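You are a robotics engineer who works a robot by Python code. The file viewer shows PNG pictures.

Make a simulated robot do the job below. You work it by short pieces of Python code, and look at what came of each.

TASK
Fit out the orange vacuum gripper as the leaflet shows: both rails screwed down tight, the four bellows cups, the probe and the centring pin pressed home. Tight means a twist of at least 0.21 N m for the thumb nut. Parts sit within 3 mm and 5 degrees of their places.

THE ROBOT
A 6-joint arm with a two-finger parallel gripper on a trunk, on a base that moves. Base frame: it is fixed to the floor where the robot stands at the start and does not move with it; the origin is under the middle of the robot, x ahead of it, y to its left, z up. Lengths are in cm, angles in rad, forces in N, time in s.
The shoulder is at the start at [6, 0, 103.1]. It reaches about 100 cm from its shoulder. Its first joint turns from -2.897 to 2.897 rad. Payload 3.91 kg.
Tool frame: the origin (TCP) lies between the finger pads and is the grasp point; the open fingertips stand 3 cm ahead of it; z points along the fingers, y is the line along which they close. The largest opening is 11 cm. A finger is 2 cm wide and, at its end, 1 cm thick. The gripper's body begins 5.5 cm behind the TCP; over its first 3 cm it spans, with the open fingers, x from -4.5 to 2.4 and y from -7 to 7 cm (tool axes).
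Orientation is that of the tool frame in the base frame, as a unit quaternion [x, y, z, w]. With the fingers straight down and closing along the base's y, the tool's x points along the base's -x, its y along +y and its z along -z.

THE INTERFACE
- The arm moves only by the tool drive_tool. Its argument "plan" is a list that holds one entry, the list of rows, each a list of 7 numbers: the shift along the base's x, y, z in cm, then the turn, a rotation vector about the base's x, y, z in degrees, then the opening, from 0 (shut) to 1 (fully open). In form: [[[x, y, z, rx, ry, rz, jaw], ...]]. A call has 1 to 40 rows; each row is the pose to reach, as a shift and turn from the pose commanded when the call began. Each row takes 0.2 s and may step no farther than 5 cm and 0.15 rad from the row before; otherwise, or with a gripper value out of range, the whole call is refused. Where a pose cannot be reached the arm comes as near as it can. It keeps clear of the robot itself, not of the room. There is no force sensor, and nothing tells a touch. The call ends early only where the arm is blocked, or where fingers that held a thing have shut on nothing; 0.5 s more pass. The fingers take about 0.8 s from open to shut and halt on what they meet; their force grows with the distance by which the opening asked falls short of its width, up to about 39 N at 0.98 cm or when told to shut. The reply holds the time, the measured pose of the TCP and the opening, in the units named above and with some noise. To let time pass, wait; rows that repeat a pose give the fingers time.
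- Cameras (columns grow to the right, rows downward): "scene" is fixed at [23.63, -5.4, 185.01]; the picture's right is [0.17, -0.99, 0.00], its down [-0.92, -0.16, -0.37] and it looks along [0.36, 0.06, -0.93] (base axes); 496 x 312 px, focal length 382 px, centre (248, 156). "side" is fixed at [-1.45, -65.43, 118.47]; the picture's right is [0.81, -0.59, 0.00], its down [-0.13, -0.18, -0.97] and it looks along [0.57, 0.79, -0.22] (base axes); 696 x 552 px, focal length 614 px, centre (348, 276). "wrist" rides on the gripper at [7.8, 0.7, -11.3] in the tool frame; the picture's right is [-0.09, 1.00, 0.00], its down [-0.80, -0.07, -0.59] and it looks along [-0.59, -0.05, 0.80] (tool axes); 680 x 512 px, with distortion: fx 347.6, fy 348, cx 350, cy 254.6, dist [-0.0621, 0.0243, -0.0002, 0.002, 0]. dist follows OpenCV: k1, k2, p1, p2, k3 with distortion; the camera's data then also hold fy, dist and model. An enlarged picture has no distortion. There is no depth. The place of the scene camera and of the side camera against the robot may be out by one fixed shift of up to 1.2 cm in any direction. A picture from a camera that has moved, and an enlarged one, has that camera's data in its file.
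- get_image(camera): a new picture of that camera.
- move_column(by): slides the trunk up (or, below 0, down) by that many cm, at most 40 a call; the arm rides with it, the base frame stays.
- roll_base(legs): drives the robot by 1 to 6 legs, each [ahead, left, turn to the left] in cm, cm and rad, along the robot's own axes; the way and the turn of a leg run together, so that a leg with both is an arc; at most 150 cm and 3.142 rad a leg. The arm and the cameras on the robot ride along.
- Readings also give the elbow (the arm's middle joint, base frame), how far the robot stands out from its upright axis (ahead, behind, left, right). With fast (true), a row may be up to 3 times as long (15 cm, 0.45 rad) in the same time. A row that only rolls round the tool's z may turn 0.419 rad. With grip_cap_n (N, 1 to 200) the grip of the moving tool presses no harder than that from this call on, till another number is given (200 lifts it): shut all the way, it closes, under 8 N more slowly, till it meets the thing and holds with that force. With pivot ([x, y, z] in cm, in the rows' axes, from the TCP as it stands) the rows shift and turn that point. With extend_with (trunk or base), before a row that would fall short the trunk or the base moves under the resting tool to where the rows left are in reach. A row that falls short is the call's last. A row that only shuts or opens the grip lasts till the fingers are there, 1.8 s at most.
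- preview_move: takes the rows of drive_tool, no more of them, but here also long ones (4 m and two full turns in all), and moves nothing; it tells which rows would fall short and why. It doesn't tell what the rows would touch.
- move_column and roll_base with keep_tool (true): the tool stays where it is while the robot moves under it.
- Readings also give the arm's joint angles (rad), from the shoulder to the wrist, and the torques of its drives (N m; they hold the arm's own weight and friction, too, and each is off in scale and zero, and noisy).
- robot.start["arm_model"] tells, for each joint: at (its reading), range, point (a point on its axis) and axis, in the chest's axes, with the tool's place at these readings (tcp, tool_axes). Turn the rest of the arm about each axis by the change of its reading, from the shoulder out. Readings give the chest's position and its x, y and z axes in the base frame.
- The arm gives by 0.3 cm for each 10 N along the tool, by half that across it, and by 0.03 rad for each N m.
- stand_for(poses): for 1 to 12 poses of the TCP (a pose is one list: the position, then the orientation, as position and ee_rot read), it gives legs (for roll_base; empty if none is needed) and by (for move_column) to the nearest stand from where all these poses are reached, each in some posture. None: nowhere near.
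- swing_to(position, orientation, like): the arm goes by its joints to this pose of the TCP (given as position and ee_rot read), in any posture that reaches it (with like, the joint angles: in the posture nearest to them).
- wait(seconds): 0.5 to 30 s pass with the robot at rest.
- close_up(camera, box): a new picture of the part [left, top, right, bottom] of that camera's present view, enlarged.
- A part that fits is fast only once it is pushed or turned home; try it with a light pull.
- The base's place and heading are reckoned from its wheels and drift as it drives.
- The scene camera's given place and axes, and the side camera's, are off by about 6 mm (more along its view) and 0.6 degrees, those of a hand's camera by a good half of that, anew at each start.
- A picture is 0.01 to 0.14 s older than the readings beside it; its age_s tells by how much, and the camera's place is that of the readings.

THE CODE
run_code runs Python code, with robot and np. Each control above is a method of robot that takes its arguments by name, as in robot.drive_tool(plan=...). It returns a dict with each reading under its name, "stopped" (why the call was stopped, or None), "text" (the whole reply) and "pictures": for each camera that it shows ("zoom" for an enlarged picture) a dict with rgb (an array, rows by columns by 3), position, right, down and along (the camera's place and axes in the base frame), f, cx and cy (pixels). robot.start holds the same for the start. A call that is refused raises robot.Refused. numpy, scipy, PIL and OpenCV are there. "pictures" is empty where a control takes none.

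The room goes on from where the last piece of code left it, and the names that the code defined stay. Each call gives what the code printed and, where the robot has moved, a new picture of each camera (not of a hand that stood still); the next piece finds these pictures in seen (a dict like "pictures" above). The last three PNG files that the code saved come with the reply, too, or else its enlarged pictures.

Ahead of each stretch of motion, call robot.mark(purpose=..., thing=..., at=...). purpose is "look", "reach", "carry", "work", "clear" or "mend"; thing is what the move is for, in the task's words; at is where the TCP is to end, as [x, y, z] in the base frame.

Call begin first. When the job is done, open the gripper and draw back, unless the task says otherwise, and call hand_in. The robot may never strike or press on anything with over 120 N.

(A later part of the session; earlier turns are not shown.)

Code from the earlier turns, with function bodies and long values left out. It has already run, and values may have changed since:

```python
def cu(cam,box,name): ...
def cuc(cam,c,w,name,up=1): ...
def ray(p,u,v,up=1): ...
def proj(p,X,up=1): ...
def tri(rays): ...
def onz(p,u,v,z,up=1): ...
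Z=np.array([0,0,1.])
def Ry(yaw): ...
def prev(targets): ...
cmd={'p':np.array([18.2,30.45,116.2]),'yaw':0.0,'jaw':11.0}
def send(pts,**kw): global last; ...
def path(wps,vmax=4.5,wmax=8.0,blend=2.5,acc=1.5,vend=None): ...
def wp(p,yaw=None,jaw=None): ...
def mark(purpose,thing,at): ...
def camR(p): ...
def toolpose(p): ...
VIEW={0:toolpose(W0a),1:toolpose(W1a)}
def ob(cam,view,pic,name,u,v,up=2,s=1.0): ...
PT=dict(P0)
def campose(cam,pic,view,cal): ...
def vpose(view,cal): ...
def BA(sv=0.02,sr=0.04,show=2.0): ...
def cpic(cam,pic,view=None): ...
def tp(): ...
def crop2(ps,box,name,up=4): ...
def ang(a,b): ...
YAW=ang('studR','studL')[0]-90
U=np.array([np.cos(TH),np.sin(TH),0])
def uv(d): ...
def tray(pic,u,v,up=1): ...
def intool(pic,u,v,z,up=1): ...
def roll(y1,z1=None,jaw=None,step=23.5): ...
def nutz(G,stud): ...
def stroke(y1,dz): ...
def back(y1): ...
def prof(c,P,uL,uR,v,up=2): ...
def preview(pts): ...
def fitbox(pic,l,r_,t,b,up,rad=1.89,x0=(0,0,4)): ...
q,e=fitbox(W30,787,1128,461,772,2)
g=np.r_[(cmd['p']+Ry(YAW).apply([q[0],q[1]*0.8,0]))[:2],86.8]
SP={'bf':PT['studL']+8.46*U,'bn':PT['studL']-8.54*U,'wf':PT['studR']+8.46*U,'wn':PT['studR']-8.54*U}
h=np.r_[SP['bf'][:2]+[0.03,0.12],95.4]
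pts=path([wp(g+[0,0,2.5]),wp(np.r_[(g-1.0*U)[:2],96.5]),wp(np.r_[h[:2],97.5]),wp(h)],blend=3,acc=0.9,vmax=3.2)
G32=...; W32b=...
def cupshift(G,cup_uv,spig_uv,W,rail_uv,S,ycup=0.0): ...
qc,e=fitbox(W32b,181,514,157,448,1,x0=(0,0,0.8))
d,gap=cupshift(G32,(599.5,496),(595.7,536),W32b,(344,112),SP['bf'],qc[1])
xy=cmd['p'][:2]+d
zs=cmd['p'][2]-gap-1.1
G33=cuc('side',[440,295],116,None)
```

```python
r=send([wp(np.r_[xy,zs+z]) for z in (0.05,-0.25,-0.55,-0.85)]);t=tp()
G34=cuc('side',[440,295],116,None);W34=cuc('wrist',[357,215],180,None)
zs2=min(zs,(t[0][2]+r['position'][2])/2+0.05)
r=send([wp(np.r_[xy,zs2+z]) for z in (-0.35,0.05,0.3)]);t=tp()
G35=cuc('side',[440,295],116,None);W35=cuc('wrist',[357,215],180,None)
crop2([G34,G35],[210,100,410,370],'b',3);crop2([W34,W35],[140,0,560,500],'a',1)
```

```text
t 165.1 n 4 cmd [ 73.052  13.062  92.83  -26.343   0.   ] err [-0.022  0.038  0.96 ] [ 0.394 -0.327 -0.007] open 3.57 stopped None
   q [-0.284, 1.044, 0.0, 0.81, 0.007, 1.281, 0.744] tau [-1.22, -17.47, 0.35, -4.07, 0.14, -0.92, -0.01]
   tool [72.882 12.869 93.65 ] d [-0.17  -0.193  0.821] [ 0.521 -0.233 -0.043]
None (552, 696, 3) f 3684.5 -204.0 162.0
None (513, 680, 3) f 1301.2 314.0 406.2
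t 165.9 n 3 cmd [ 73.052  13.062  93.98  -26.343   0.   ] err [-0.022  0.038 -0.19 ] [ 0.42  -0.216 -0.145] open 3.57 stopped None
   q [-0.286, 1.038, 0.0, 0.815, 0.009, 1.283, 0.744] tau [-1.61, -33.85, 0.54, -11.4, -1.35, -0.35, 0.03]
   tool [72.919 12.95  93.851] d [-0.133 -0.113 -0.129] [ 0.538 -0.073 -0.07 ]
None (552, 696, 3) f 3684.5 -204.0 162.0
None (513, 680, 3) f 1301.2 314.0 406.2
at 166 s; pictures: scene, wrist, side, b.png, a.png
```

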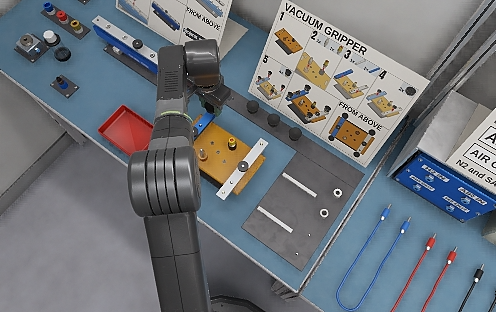

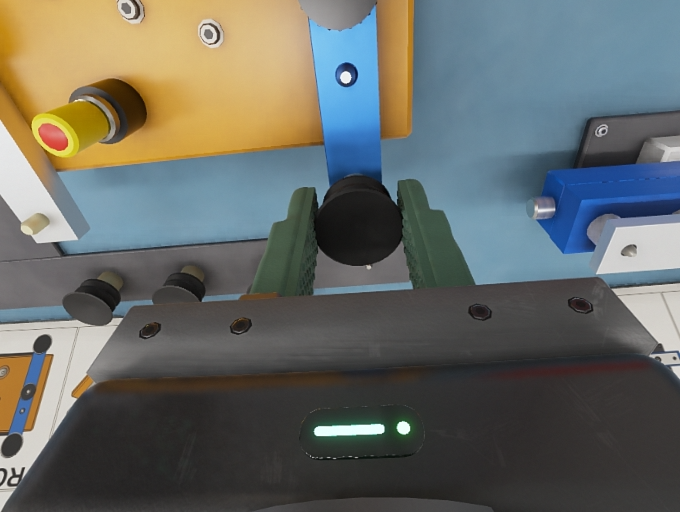

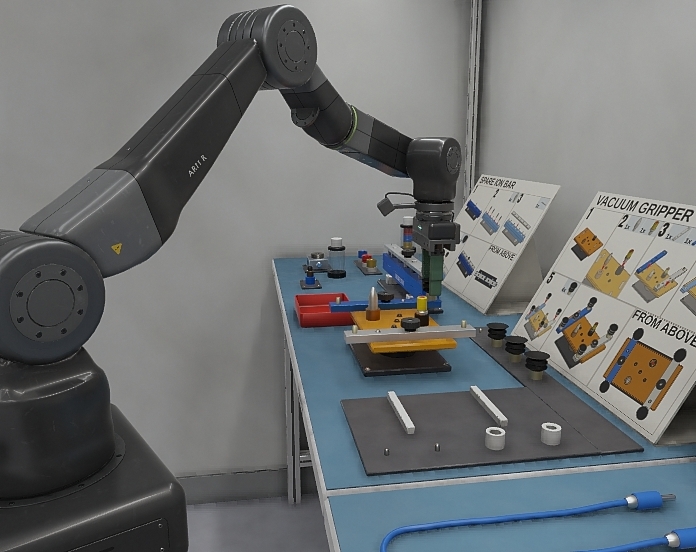

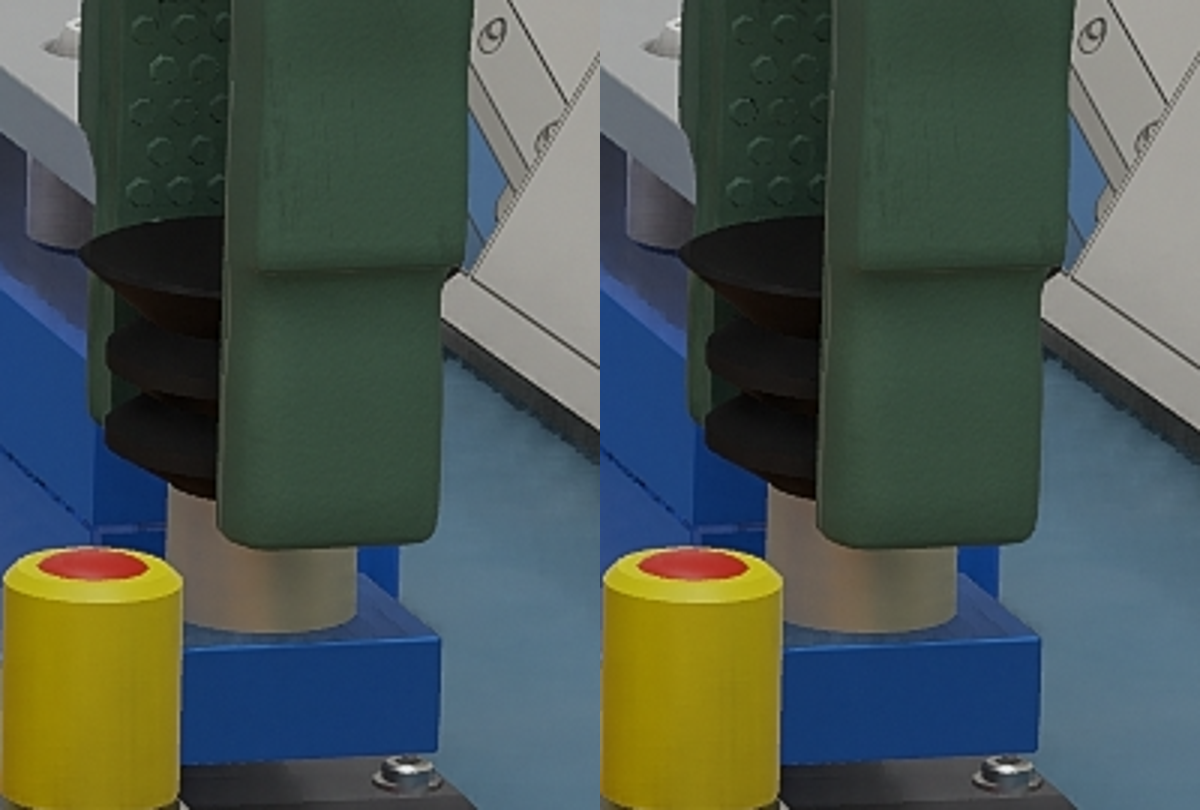

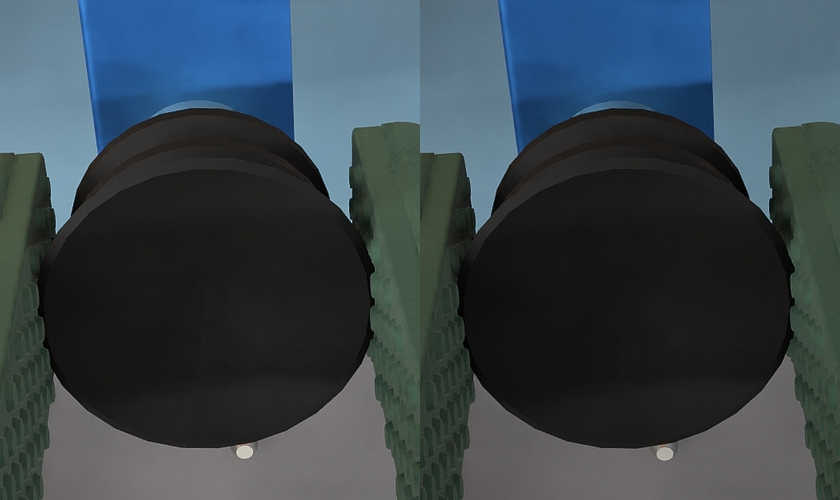

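```python
def fetch(k,ztop,zmid):
    xy=cmd['p'][:2].copy()
    g=np.r_[PT[k][:2]+[0.07,0.12],86.8]
    mark('clear','bellows cup',np.r_[xy,ztop])
    r=send([wp(cmd['p']-[0,0,0.15],jaw=5.4)])
    pts=path([wp(np.r_[xy,96.3]),wp(np.r_[xy,ztop]),wp(np.r_[g[:2],zmid],YAW,5.5),wp(g+[0,0,3],YAW,5.5),wp(g,YAW,5.0)],blend=3,acc=1.1,vmax=4.0)
    if not preview(pts): return None
    mark('reach','bellows cup',g)
    r=send(np.vstack([pts,wp(g,YAW,0)]));tp()
    return g
g=fetch('cup2',98.5,96.5)
W36=cuc('wrist',[357,215],180,'a',1)
G36=cuc('side',[470,315],130,'b',1)
```

```text
t 166.8 n 1 cmd [ 73.052  13.062  93.83  -26.343   5.4  ] err [0.038 0.138 0.2  ] [ 0.     0.    -0.007] open 5.38 stopped None
   q [-0.288, 1.038, 0.0, 0.81, 0.0, 1.288, 0.749] tau [-0.79, -29.24, 0.34, -9.19, -0.95, 0.08, 0.06]
every row is in reach
t 170.1 n 11 cmd [ 78.772   2.328  86.8   -26.343   0.   ] err [0.108 0.022 0.02 ] [ 0.19   0.309 -0.007] open 3.57 stopped None
   q [-0.12, 1.241, 0.0, 0.599, 0.002, 1.306, 0.579] tau [-0.38, -32.72, 0.36, -8.93, -0.86, 0.0, 0.02]
   tool [78.79   2.14  86.799] d [ 0.018 -0.187 -0.001] [ 0.189  0.326 -0.073]
a (513, 680, 3) f 1301.2 314.0 406.2
b (552, 696, 3) f 3284.6 -304.6 67.4
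at 170 s; pictures: scene, wrist, side, a.png, b.png
```

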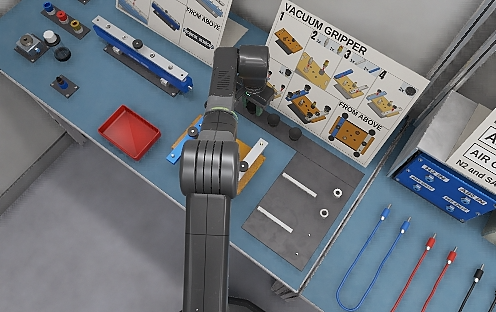

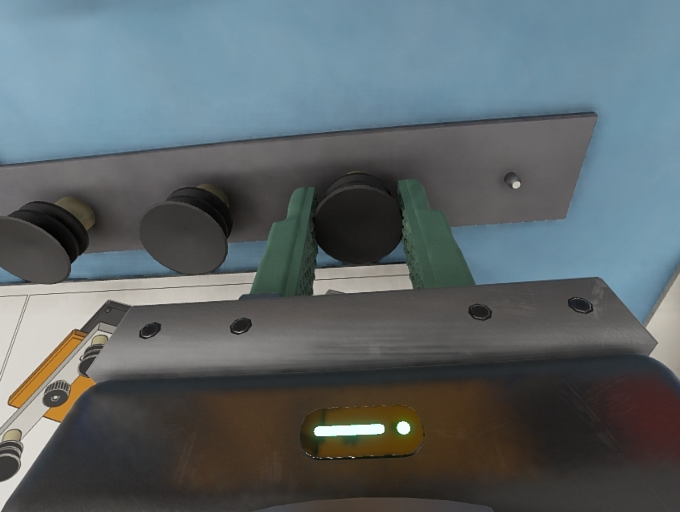

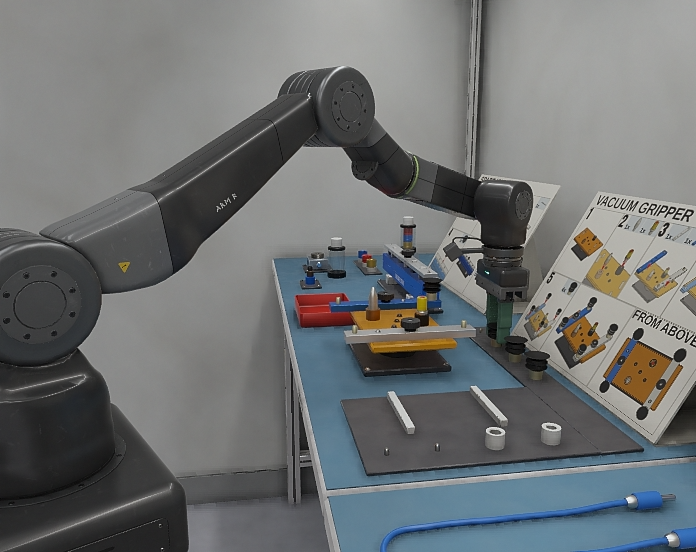

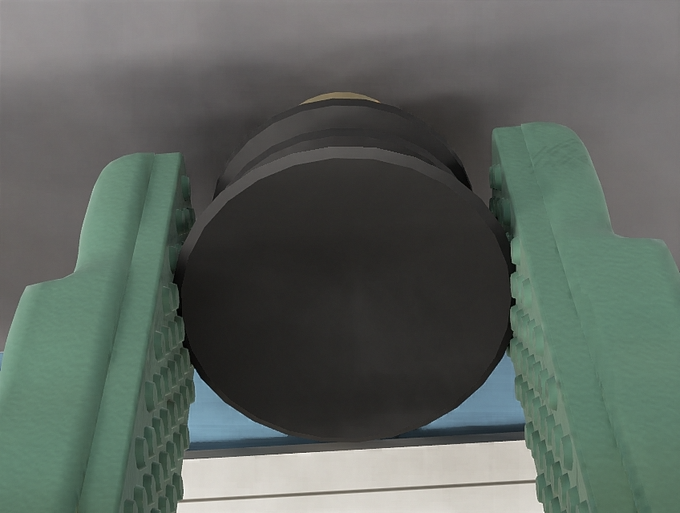

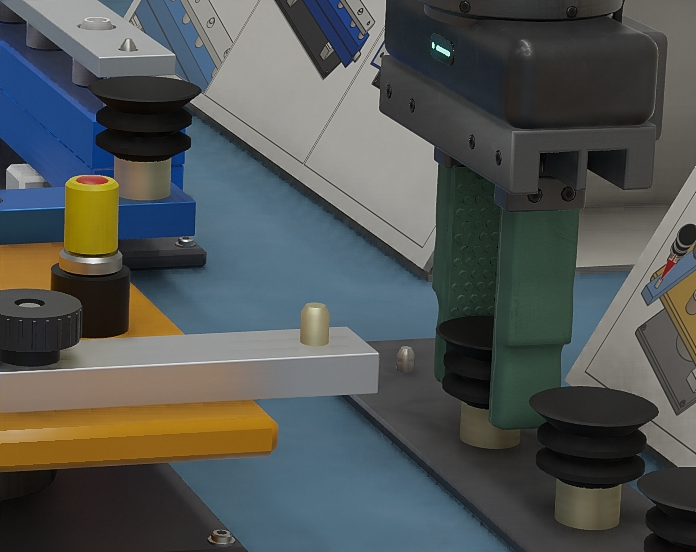

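```python
def carry(g,k,off,cpx,ztop=99.5):
    h=np.r_[SP[k][:2]+off,95.4]
    pts=path([wp(g+[0,0,2.5]),wp(np.r_[(g-1.5*U)[:2],ztop]),wp(np.r_[h[:2],ztop]),wp(h)],blend=3.5,acc=1.0,vmax=4.2)
    if not preview(pts): return
    mark('carry','bellows cup',np.r_[h[:2],93.7])
    r=send(pts);tp()
    return cuc('wrist',[357,215],180,'b',1),cuc('side',cpx,116,'c',2)
W37,G37=carry(g,'bn',np.array([0.1,0.1]),[350,300])
```

```text
every row is in reach
t 173.3 n 14 cmd [ 57.87   20.51   95.4   -26.343   0.   ] err [-0.06 -0.06 -0.02] [-0.085  0.138 -0.007] open 3.57 stopped None
   q [-0.494, 0.764, 0.0, 1.307, 0.0, 1.072, 0.953] tau [-0.87, -23.64, 0.38, -8.17, -0.88, 0.04, 0.06]
   tool [57.878 20.434 95.298] d [ 0.008 -0.076 -0.102] [ 0.017  0.178 -0.093]
b (513, 680, 3) f 1301.2 314.0 406.2
c (552, 696, 3) f 3684.5 336.0 132.0
at 173 s; pictures: scene, wrist, side, b.png, c.png
```

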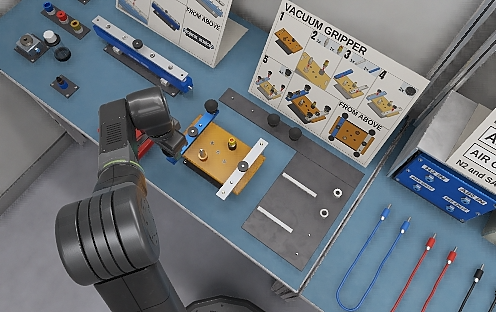

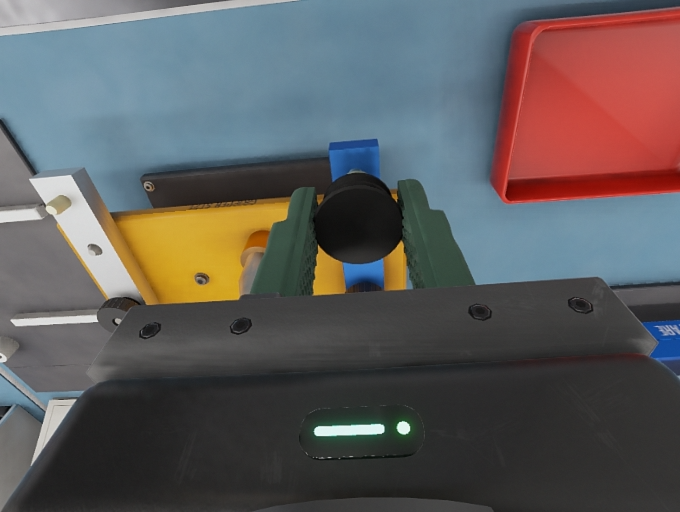

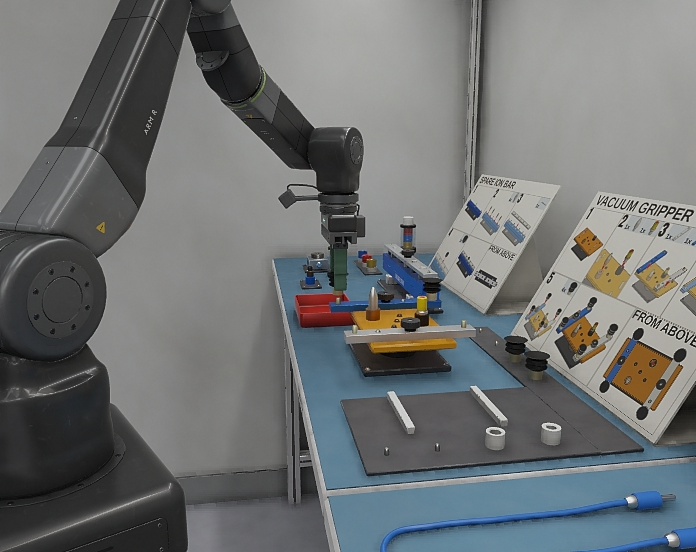

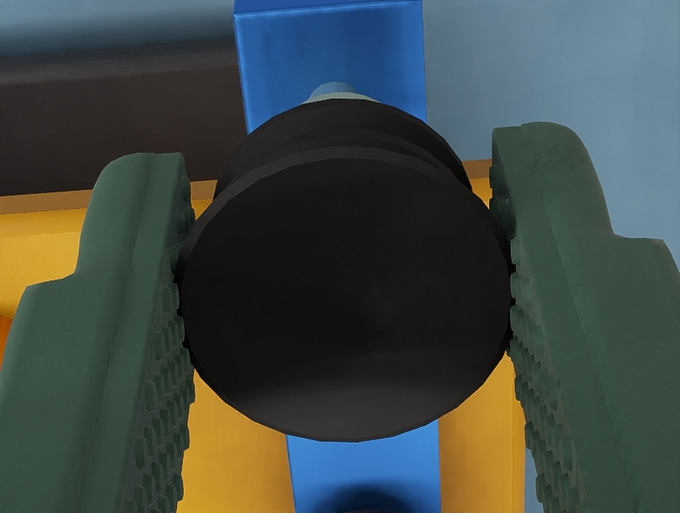

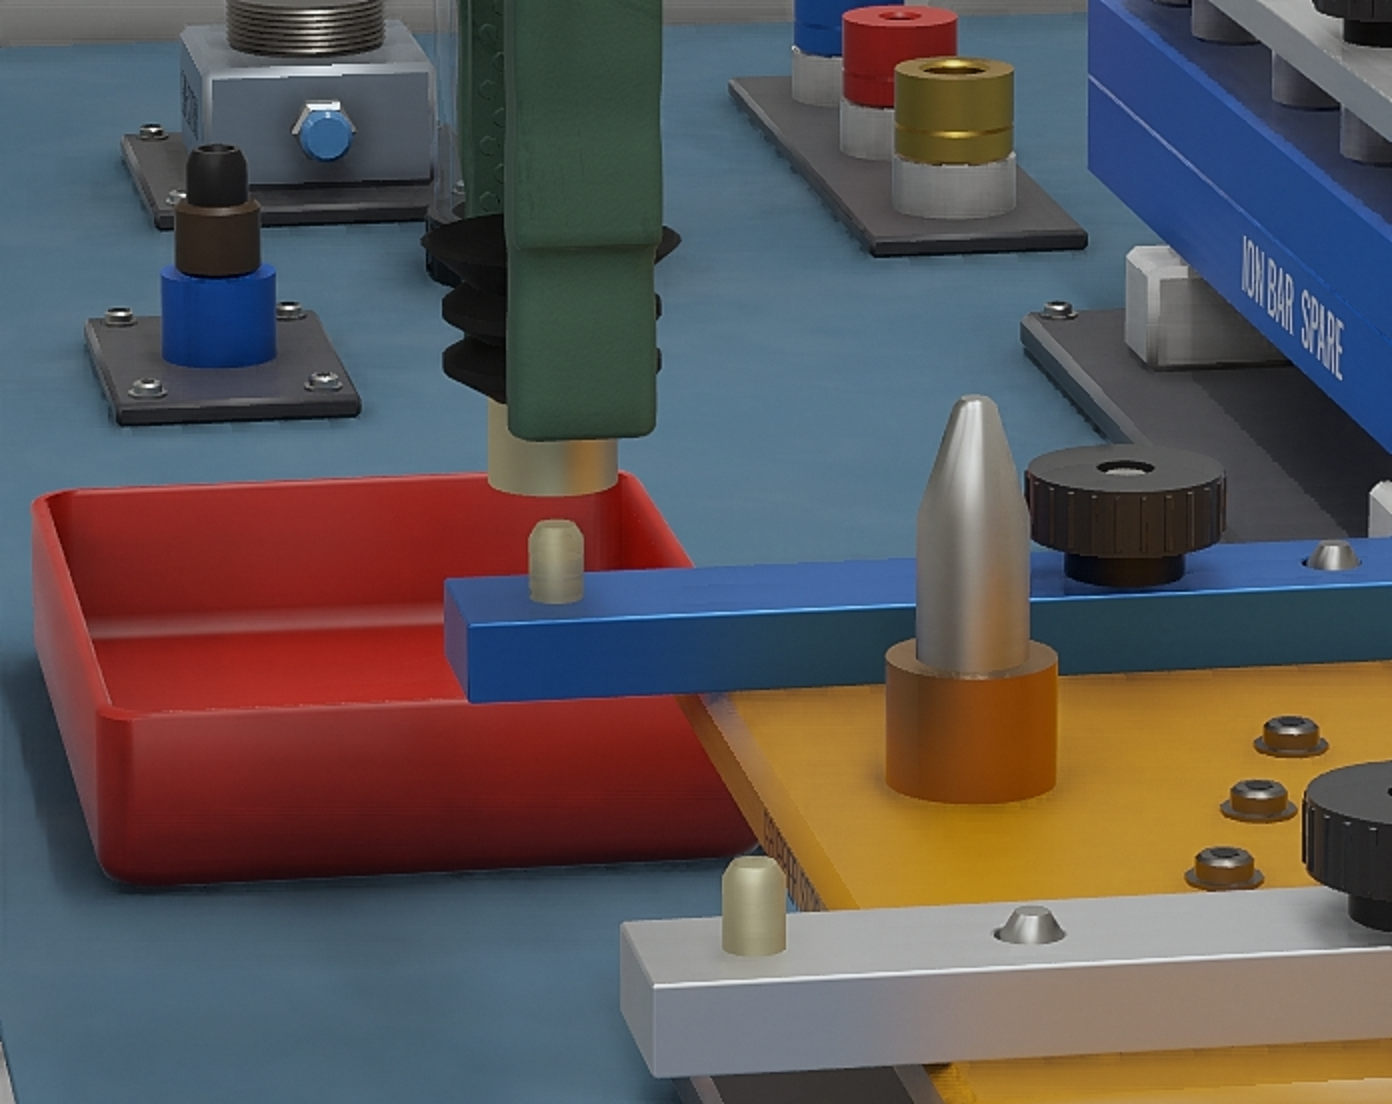

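```python
def seatcup(d,gap,cpx,box):
    xy=cmd['p'][:2]+d;zs=cmd['p'][2]-gap-1.1+0.05;print('seat',zs)
    mark('work','bellows cup',np.r_[xy,zs])
    t2=last['joint torques'][1]
    r=send([wp(np.r_[xy,zs+z]) for z in (1.4,1.15,0.85,0.5)]);t=tp()
    if r['joint torques'][1]-t2>3.5 or r['stopped']:
        print('resistance');cuc('side',cpx,116,'b',2);cuc('wrist',[357,215],180,'a');return
    r=send([wp(np.r_[xy,zs+z]) for z in (0.15,-0.2,-0.55,-0.9)]);t=tp()
    Ga=cuc('side',cpx,116,None);Wa=cuc('wrist',[357,215],180,None)
    za=(t[0][2]+r['position'][2])/2
    if za>zs+0.2 or r['stopped']:
        print('high');crop2([Ga],box,'b',3);crop2([Wa],[140,0,560,500],'a',1);return
    z2=(za+zs)/2
    r=send([wp(np.r_[xy,z2+z]) for z in (-0.35,0.05,0.28)]);t=tp()
    Gb=cuc('side',cpx,116,None);Wb=cuc('wrist',[357,215],180,None)
    crop2([Ga,Gb],box,'b',3);crop2([Wa,Wb],[140,0,560,500],'a',1)
yc=intool(W37,341,155,4.3)[1];print(yc,intool(W32b,336,163,4.3))
d,gap=cupshift(G37,(553.5,480),(556,523),W37,(334.5,106),SP['bn'],yc*0.6)
seatcup(d,gap,[350,300],[180,90,380,360])
```

```text
0.015802360934617232 [ 0.034 -0.058  4.3  ]
side 0.03280473217373799 wrist -0.059410249582559416 shift [-0.004 -0.064] cup bottom z 91.13694656873338 spigot top 90.4865837449665
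seat 93.69963717623313
t 174.5 n 4 cmd [ 57.865  20.446  94.2   -26.343   0.   ] err [ 0.025  0.144 -0.09 ] [-0.085  0.138 -0.007] open 3.57 stopped None
   q [-0.492, 0.78, 0.0, 1.319, 0.0, 1.044, 0.953] tau [-0.15, -23.76, 0.43, -7.76, -0.71, 0.12, -0.01]
   tool [57.798 20.473 94.153] d [-0.068  0.027 -0.046] [0.037 0.121 0.033]
t 175.5 n 4 cmd [ 57.865  20.446  92.8   -26.343   0.   ] err [0.055 0.014 0.72 ] [-0.112  0.026 -0.007] open 3.57 stopped None
   q [-0.492, 0.792, 0.0, 1.318, 0.0, 1.033, 0.951] tau [0.32, -11.57, 0.56, -2.02, 0.01, -0.36, 0.03]
   tool [57.889 20.413 93.656] d [ 0.024 -0.032  0.856] [ 0.05   0.179 -0.068]
None (552, 696, 3) f 3684.5 336.0 132.0
None (513, 680, 3) f 1301.2 314.0 406.2
t 176.5 n 3 cmd [ 57.865  20.446  93.924 -26.343   0.   ] err [ 0.055  0.014 -0.404] [-0.112  0.026 -0.007] open 3.57 stopped None
   q [-0.492, 0.785, 0.0, 1.325, 0.0, 1.031, 0.953] tau [-0.19, -27.75, 0.28, -7.52, -1.0, 0.78, 0.02]
   tool [57.887 20.409 93.656] d [ 0.022 -0.036 -0.268] [ 0.04   0.183 -0.086]
None (552, 696, 3) f 3684.5 336.0 132.0
None (513, 680, 3) f 1301.2 314.0 406.2
at 177 s; pictures: scene, wrist, side, b.png, a.png
```

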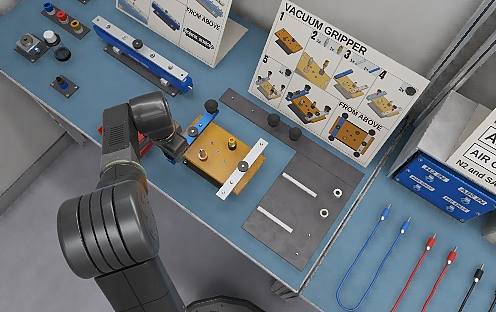

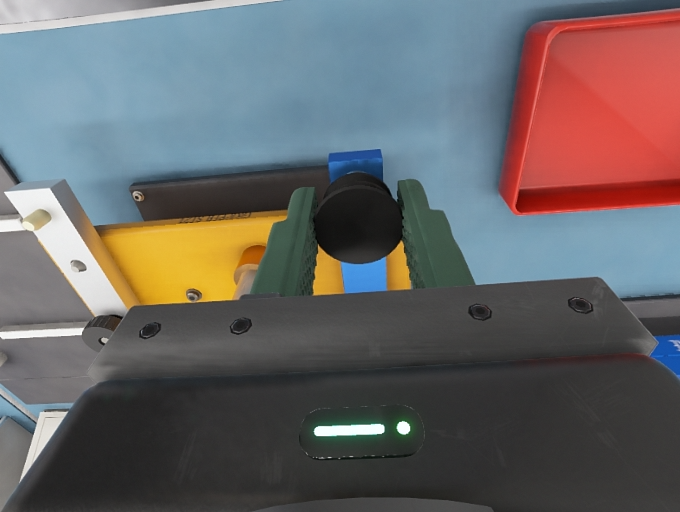

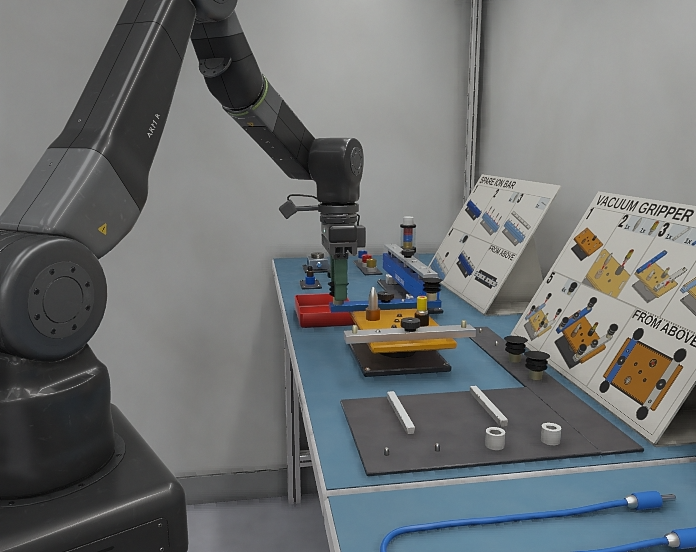

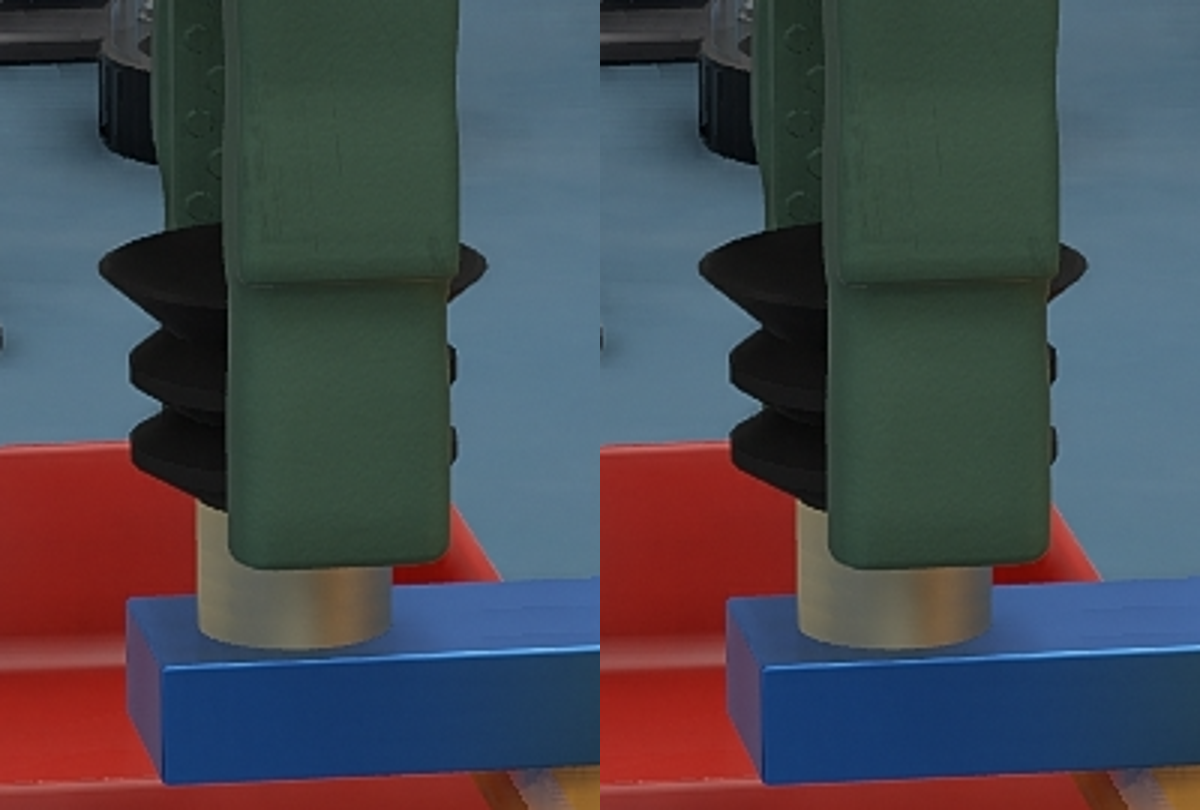

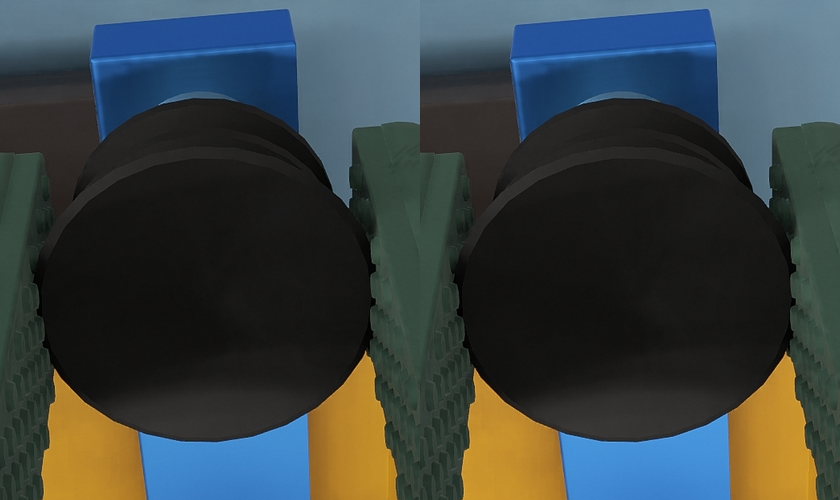

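```python
g=fetch('cup3',99.5,97.5)
W38=cuc('wrist',[357,215],180,'a',1)
if g is not None and 3.45<last['opening']<3.7:
    W39,G39=carry(g,'wn',np.array([0.1,0.08]),[365,320],ztop=98.5)
```

```text
t 177.2 n 1 cmd [ 57.865  20.446  93.774 -26.343   5.4  ] err [-0.135 -0.126  0.016] [-0.112  0.026 -0.007] open 5.37 stopped None
   q [-0.492, 0.784, 0.0, 1.326, 0.0, 1.033, 0.953] tau [-0.47, -23.12, 0.39, -7.87, -0.78, 0.07, 0.02]
every row is in reach
t 181.4 n 16 cmd [ 75.439  -4.394  86.8   -26.343   0.   ] err [-0.069  0.104  0.1  ] [ 0.223 -0.052  0.105] open 3.58 stopped None
   q [-0.03, 1.154, 0.0, 0.784, 0.003, 1.201, 0.489] tau [-0.24, -29.19, 0.44, -7.62, -0.78, 0.05, 0.02]
   tool [75.399 -4.4   86.825] d [-0.04  -0.005  0.025] [ 0.258 -0.025  0.068]
a (513, 680, 3) f 1301.2 314.0 406.2
every row is in reach
t 184.5 n 14 cmd [ 50.317   5.258  95.4   -26.343   0.   ] err [-0.037  0.052 -0.14 ] [0.138 0.085 0.105] open 3.58 stopped None
   q [-0.264, 0.565, 0.0, 1.672, 0.003, 0.904, 0.721] tau [-0.25, -19.27, 0.37, -6.81, -0.63, -0.05, -0.01]
   tool [50.235  5.134 95.342] d [-0.082 -0.124 -0.058] [ 0.169  0.221 -0.01 ]
b (513, 680, 3) f 1301.2 314.0 406.2
c (552, 696, 3) f 3684.5 246.0 12.0
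at 185 s; pictures: scene, wrist, side, a.png, b.png, c.png
```

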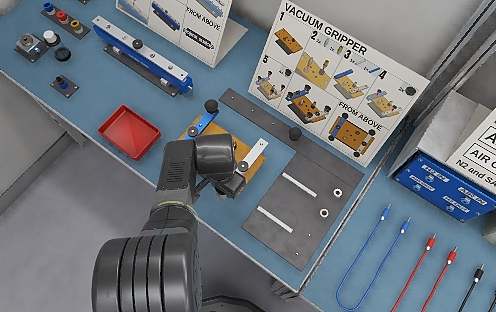

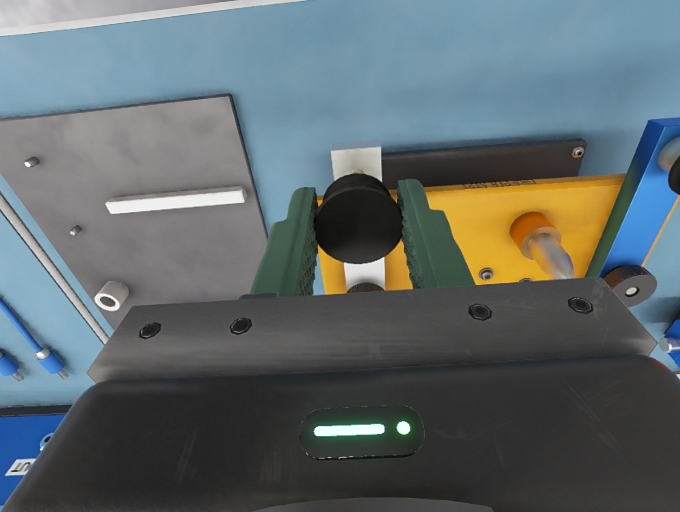

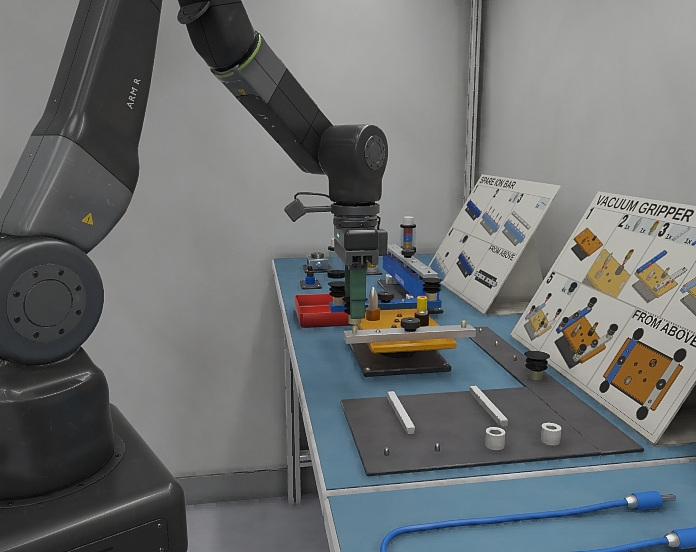

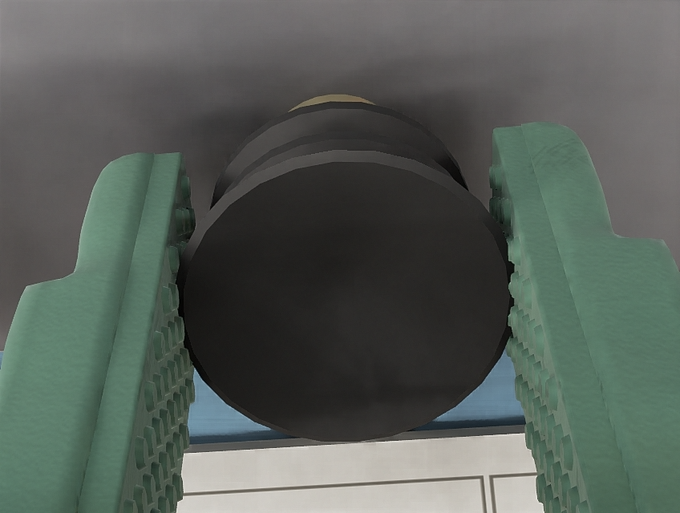

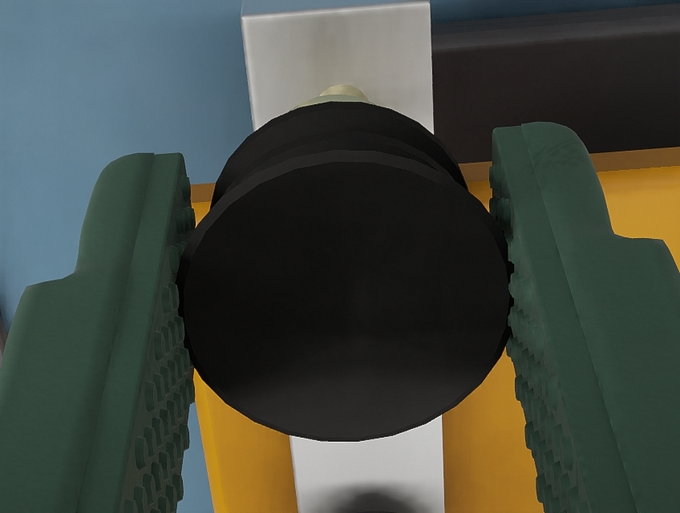

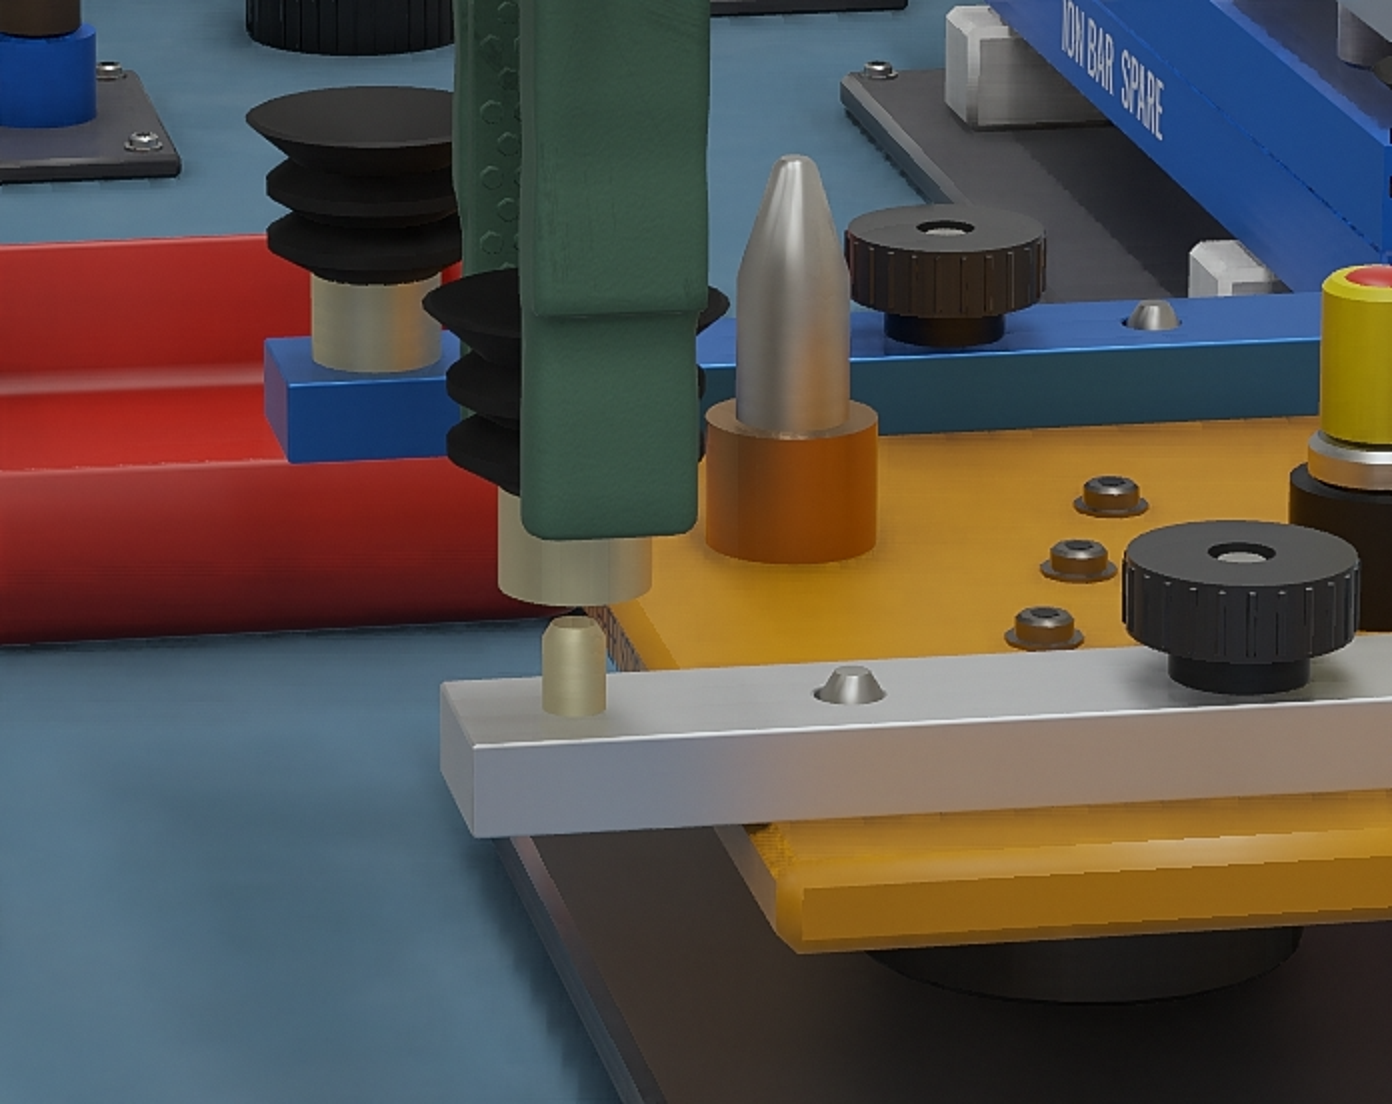

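```python
yc=intool(W39,334,158,4.3)[1];print(yc)
d,gap=cupshift(G39,(575,583),(574.5,621),W39,(342,109),SP['wn'],yc*0.6)
seatcup(d,gap,[365,320],[190,130,390,430])
```

```text
-0.07917443347468706
side -0.00620976739324535 wrist 0.1009544147389783 shift [0.055 0.085] cup bottom z 90.98880144830153 spigot top 90.49624783607118
seat 93.85744638776966
t 185.6 n 4 cmd [ 50.372   5.344  94.357 -26.343   0.   ] err [-0.062  0.066  0.103] [0.138 0.085 0.105] open 3.58 stopped None
   q [-0.265, 0.583, 0.0, 1.679, 0.003, 0.878, 0.724] tau [-0.92, -18.66, 0.36, -6.22, -0.73, -0.04, 0.03]
   tool [50.198  5.28  94.38 ] d [-0.174 -0.064  0.022] [0.193 0.141 0.089]
t 186.7 n 4 cmd [ 50.372   5.344  92.957 -26.343   0.   ] err [-0.002 -0.084  0.783] [ 0.617 -0.38  -0.007] open 3.58 stopped None
   q [-0.262, 0.597, 0.0, 1.682, 0.012, 0.853, 0.714] tau [-1.12, -8.98, 0.24, -3.18, 0.19, -0.48, -0.12]
   tool [50.156  5.296 93.745] d [-0.216 -0.047  0.788] [ 0.795 -0.262  0.068]
None (552, 696, 3) f 3684.5 246.0 12.0
None (513, 680, 3) f 1301.2 314.0 406.2
t 187.7 n 3 cmd [ 50.372   5.344  94.08  -26.343   0.   ] err [-0.092 -0.034  0.21 ] [0.026 0.112 0.105] open 3.58 stopped None
   q [-0.265, 0.59, 0.0, 1.677, 0.003, 0.876, 0.723] tau [-0.74, -18.58, 0.53, -7.97, -0.9, -0.34, 0.06]
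   tool [50.282  5.253 94.193] d [-0.09  -0.091  0.113] [0.155 0.141 0.004]
None (552, 696, 3) f 3684.5 246.0 12.0
None (513, 680, 3) f 1301.2 314.0 406.2
at 188 s; pictures: scene, wrist, side, b.png, a.png
```

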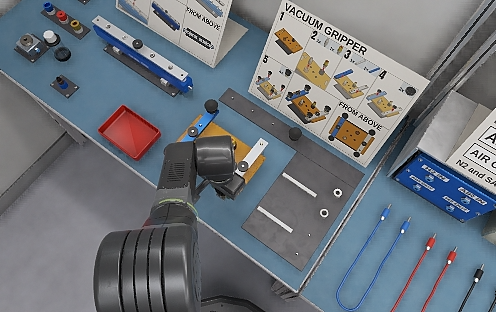

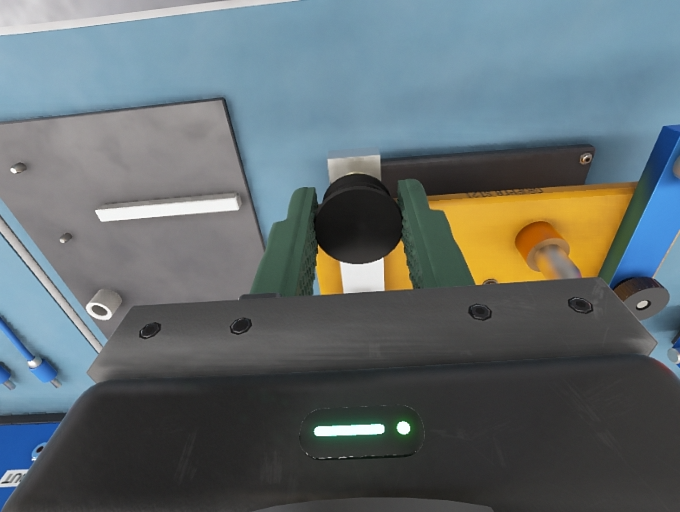

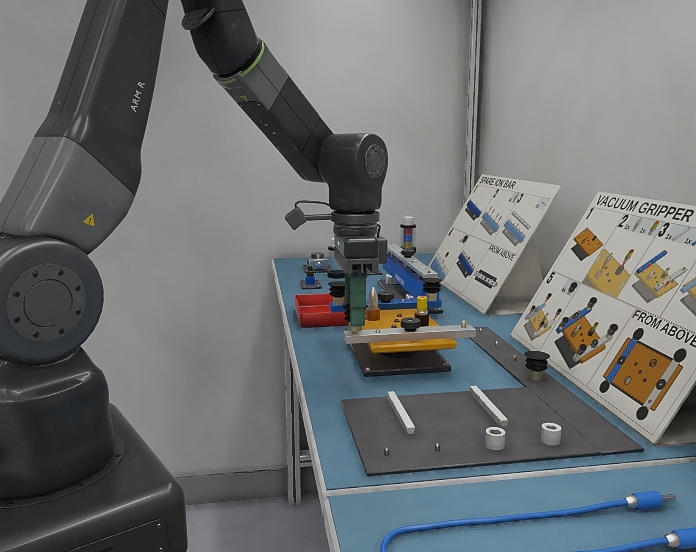

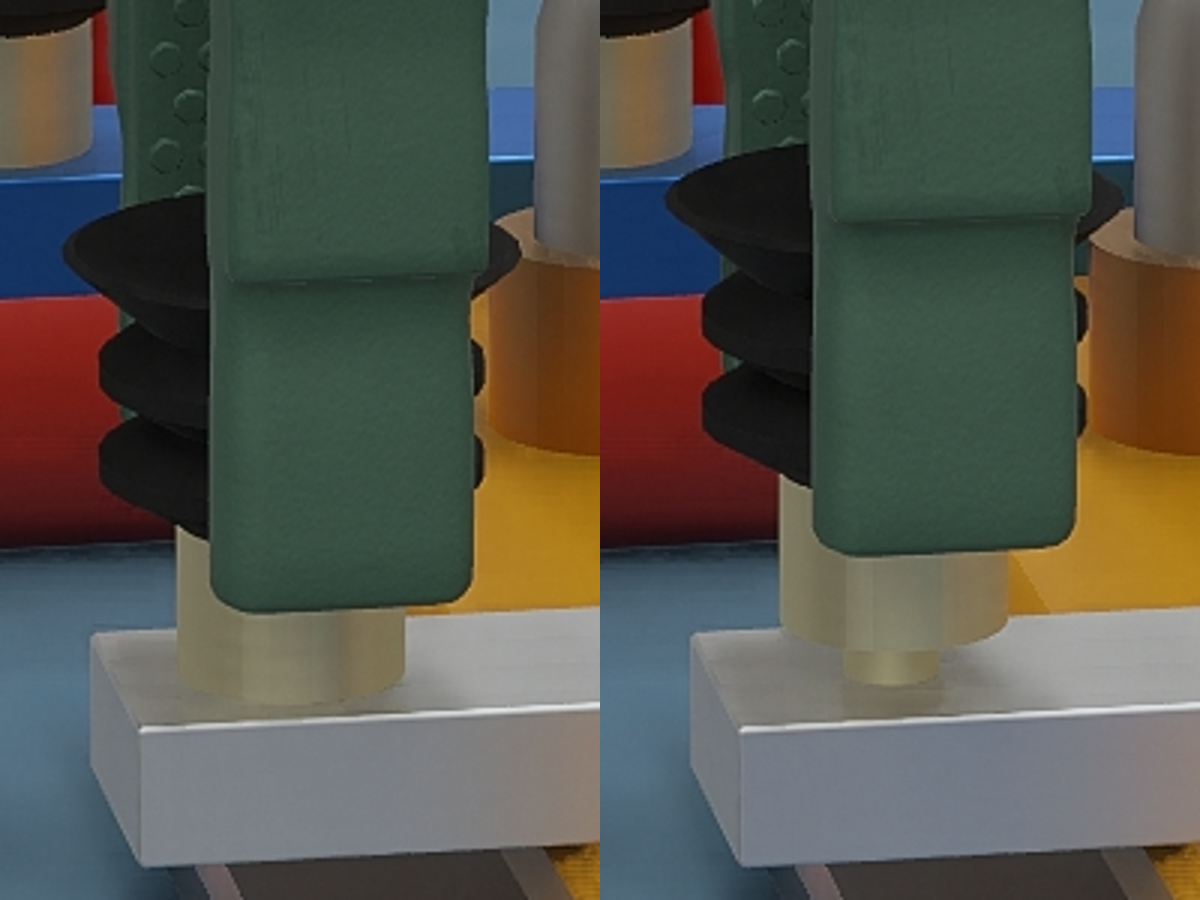

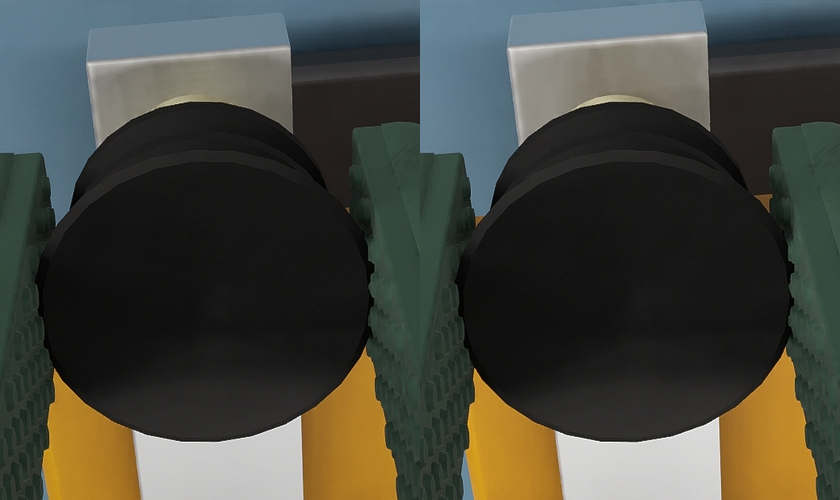

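```python
xy=cmd['p'][:2]+[-0.04,-0.02];zs=93.76
mark('mend','bellows cup',np.r_[xy,zs])
r=send([wp(np.r_[xy,z]) for z in (94.6,95.1,95.35)]);tp()
G40=cuc('side',[365,320],116,'c',2);W40=cuc('wrist',[357,215],180,'a',1)
```

```text
t 188.7 n 3 cmd [ 50.332   5.324  95.35  -26.343   0.   ] err [ 0.068 -0.004 -0.03 ] [ 0.112 -0.026  0.105] open 3.58 stopped None
   q [-0.264, 0.567, 0.0, 1.669, 0.003, 0.904, 0.721] tau [-0.66, -18.57, 0.37, -6.96, -0.67, 0.09, 0.03]
   tool [50.323  5.138 95.393] d [-0.009 -0.186  0.043] [0.181 0.032 0.003]
c (552, 696, 3) f 3684.5 246.0 12.0
a (513, 680, 3) f 1301.2 314.0 406.2
at 189 s; pictures: scene, wrist, side, c.png, a.png
```

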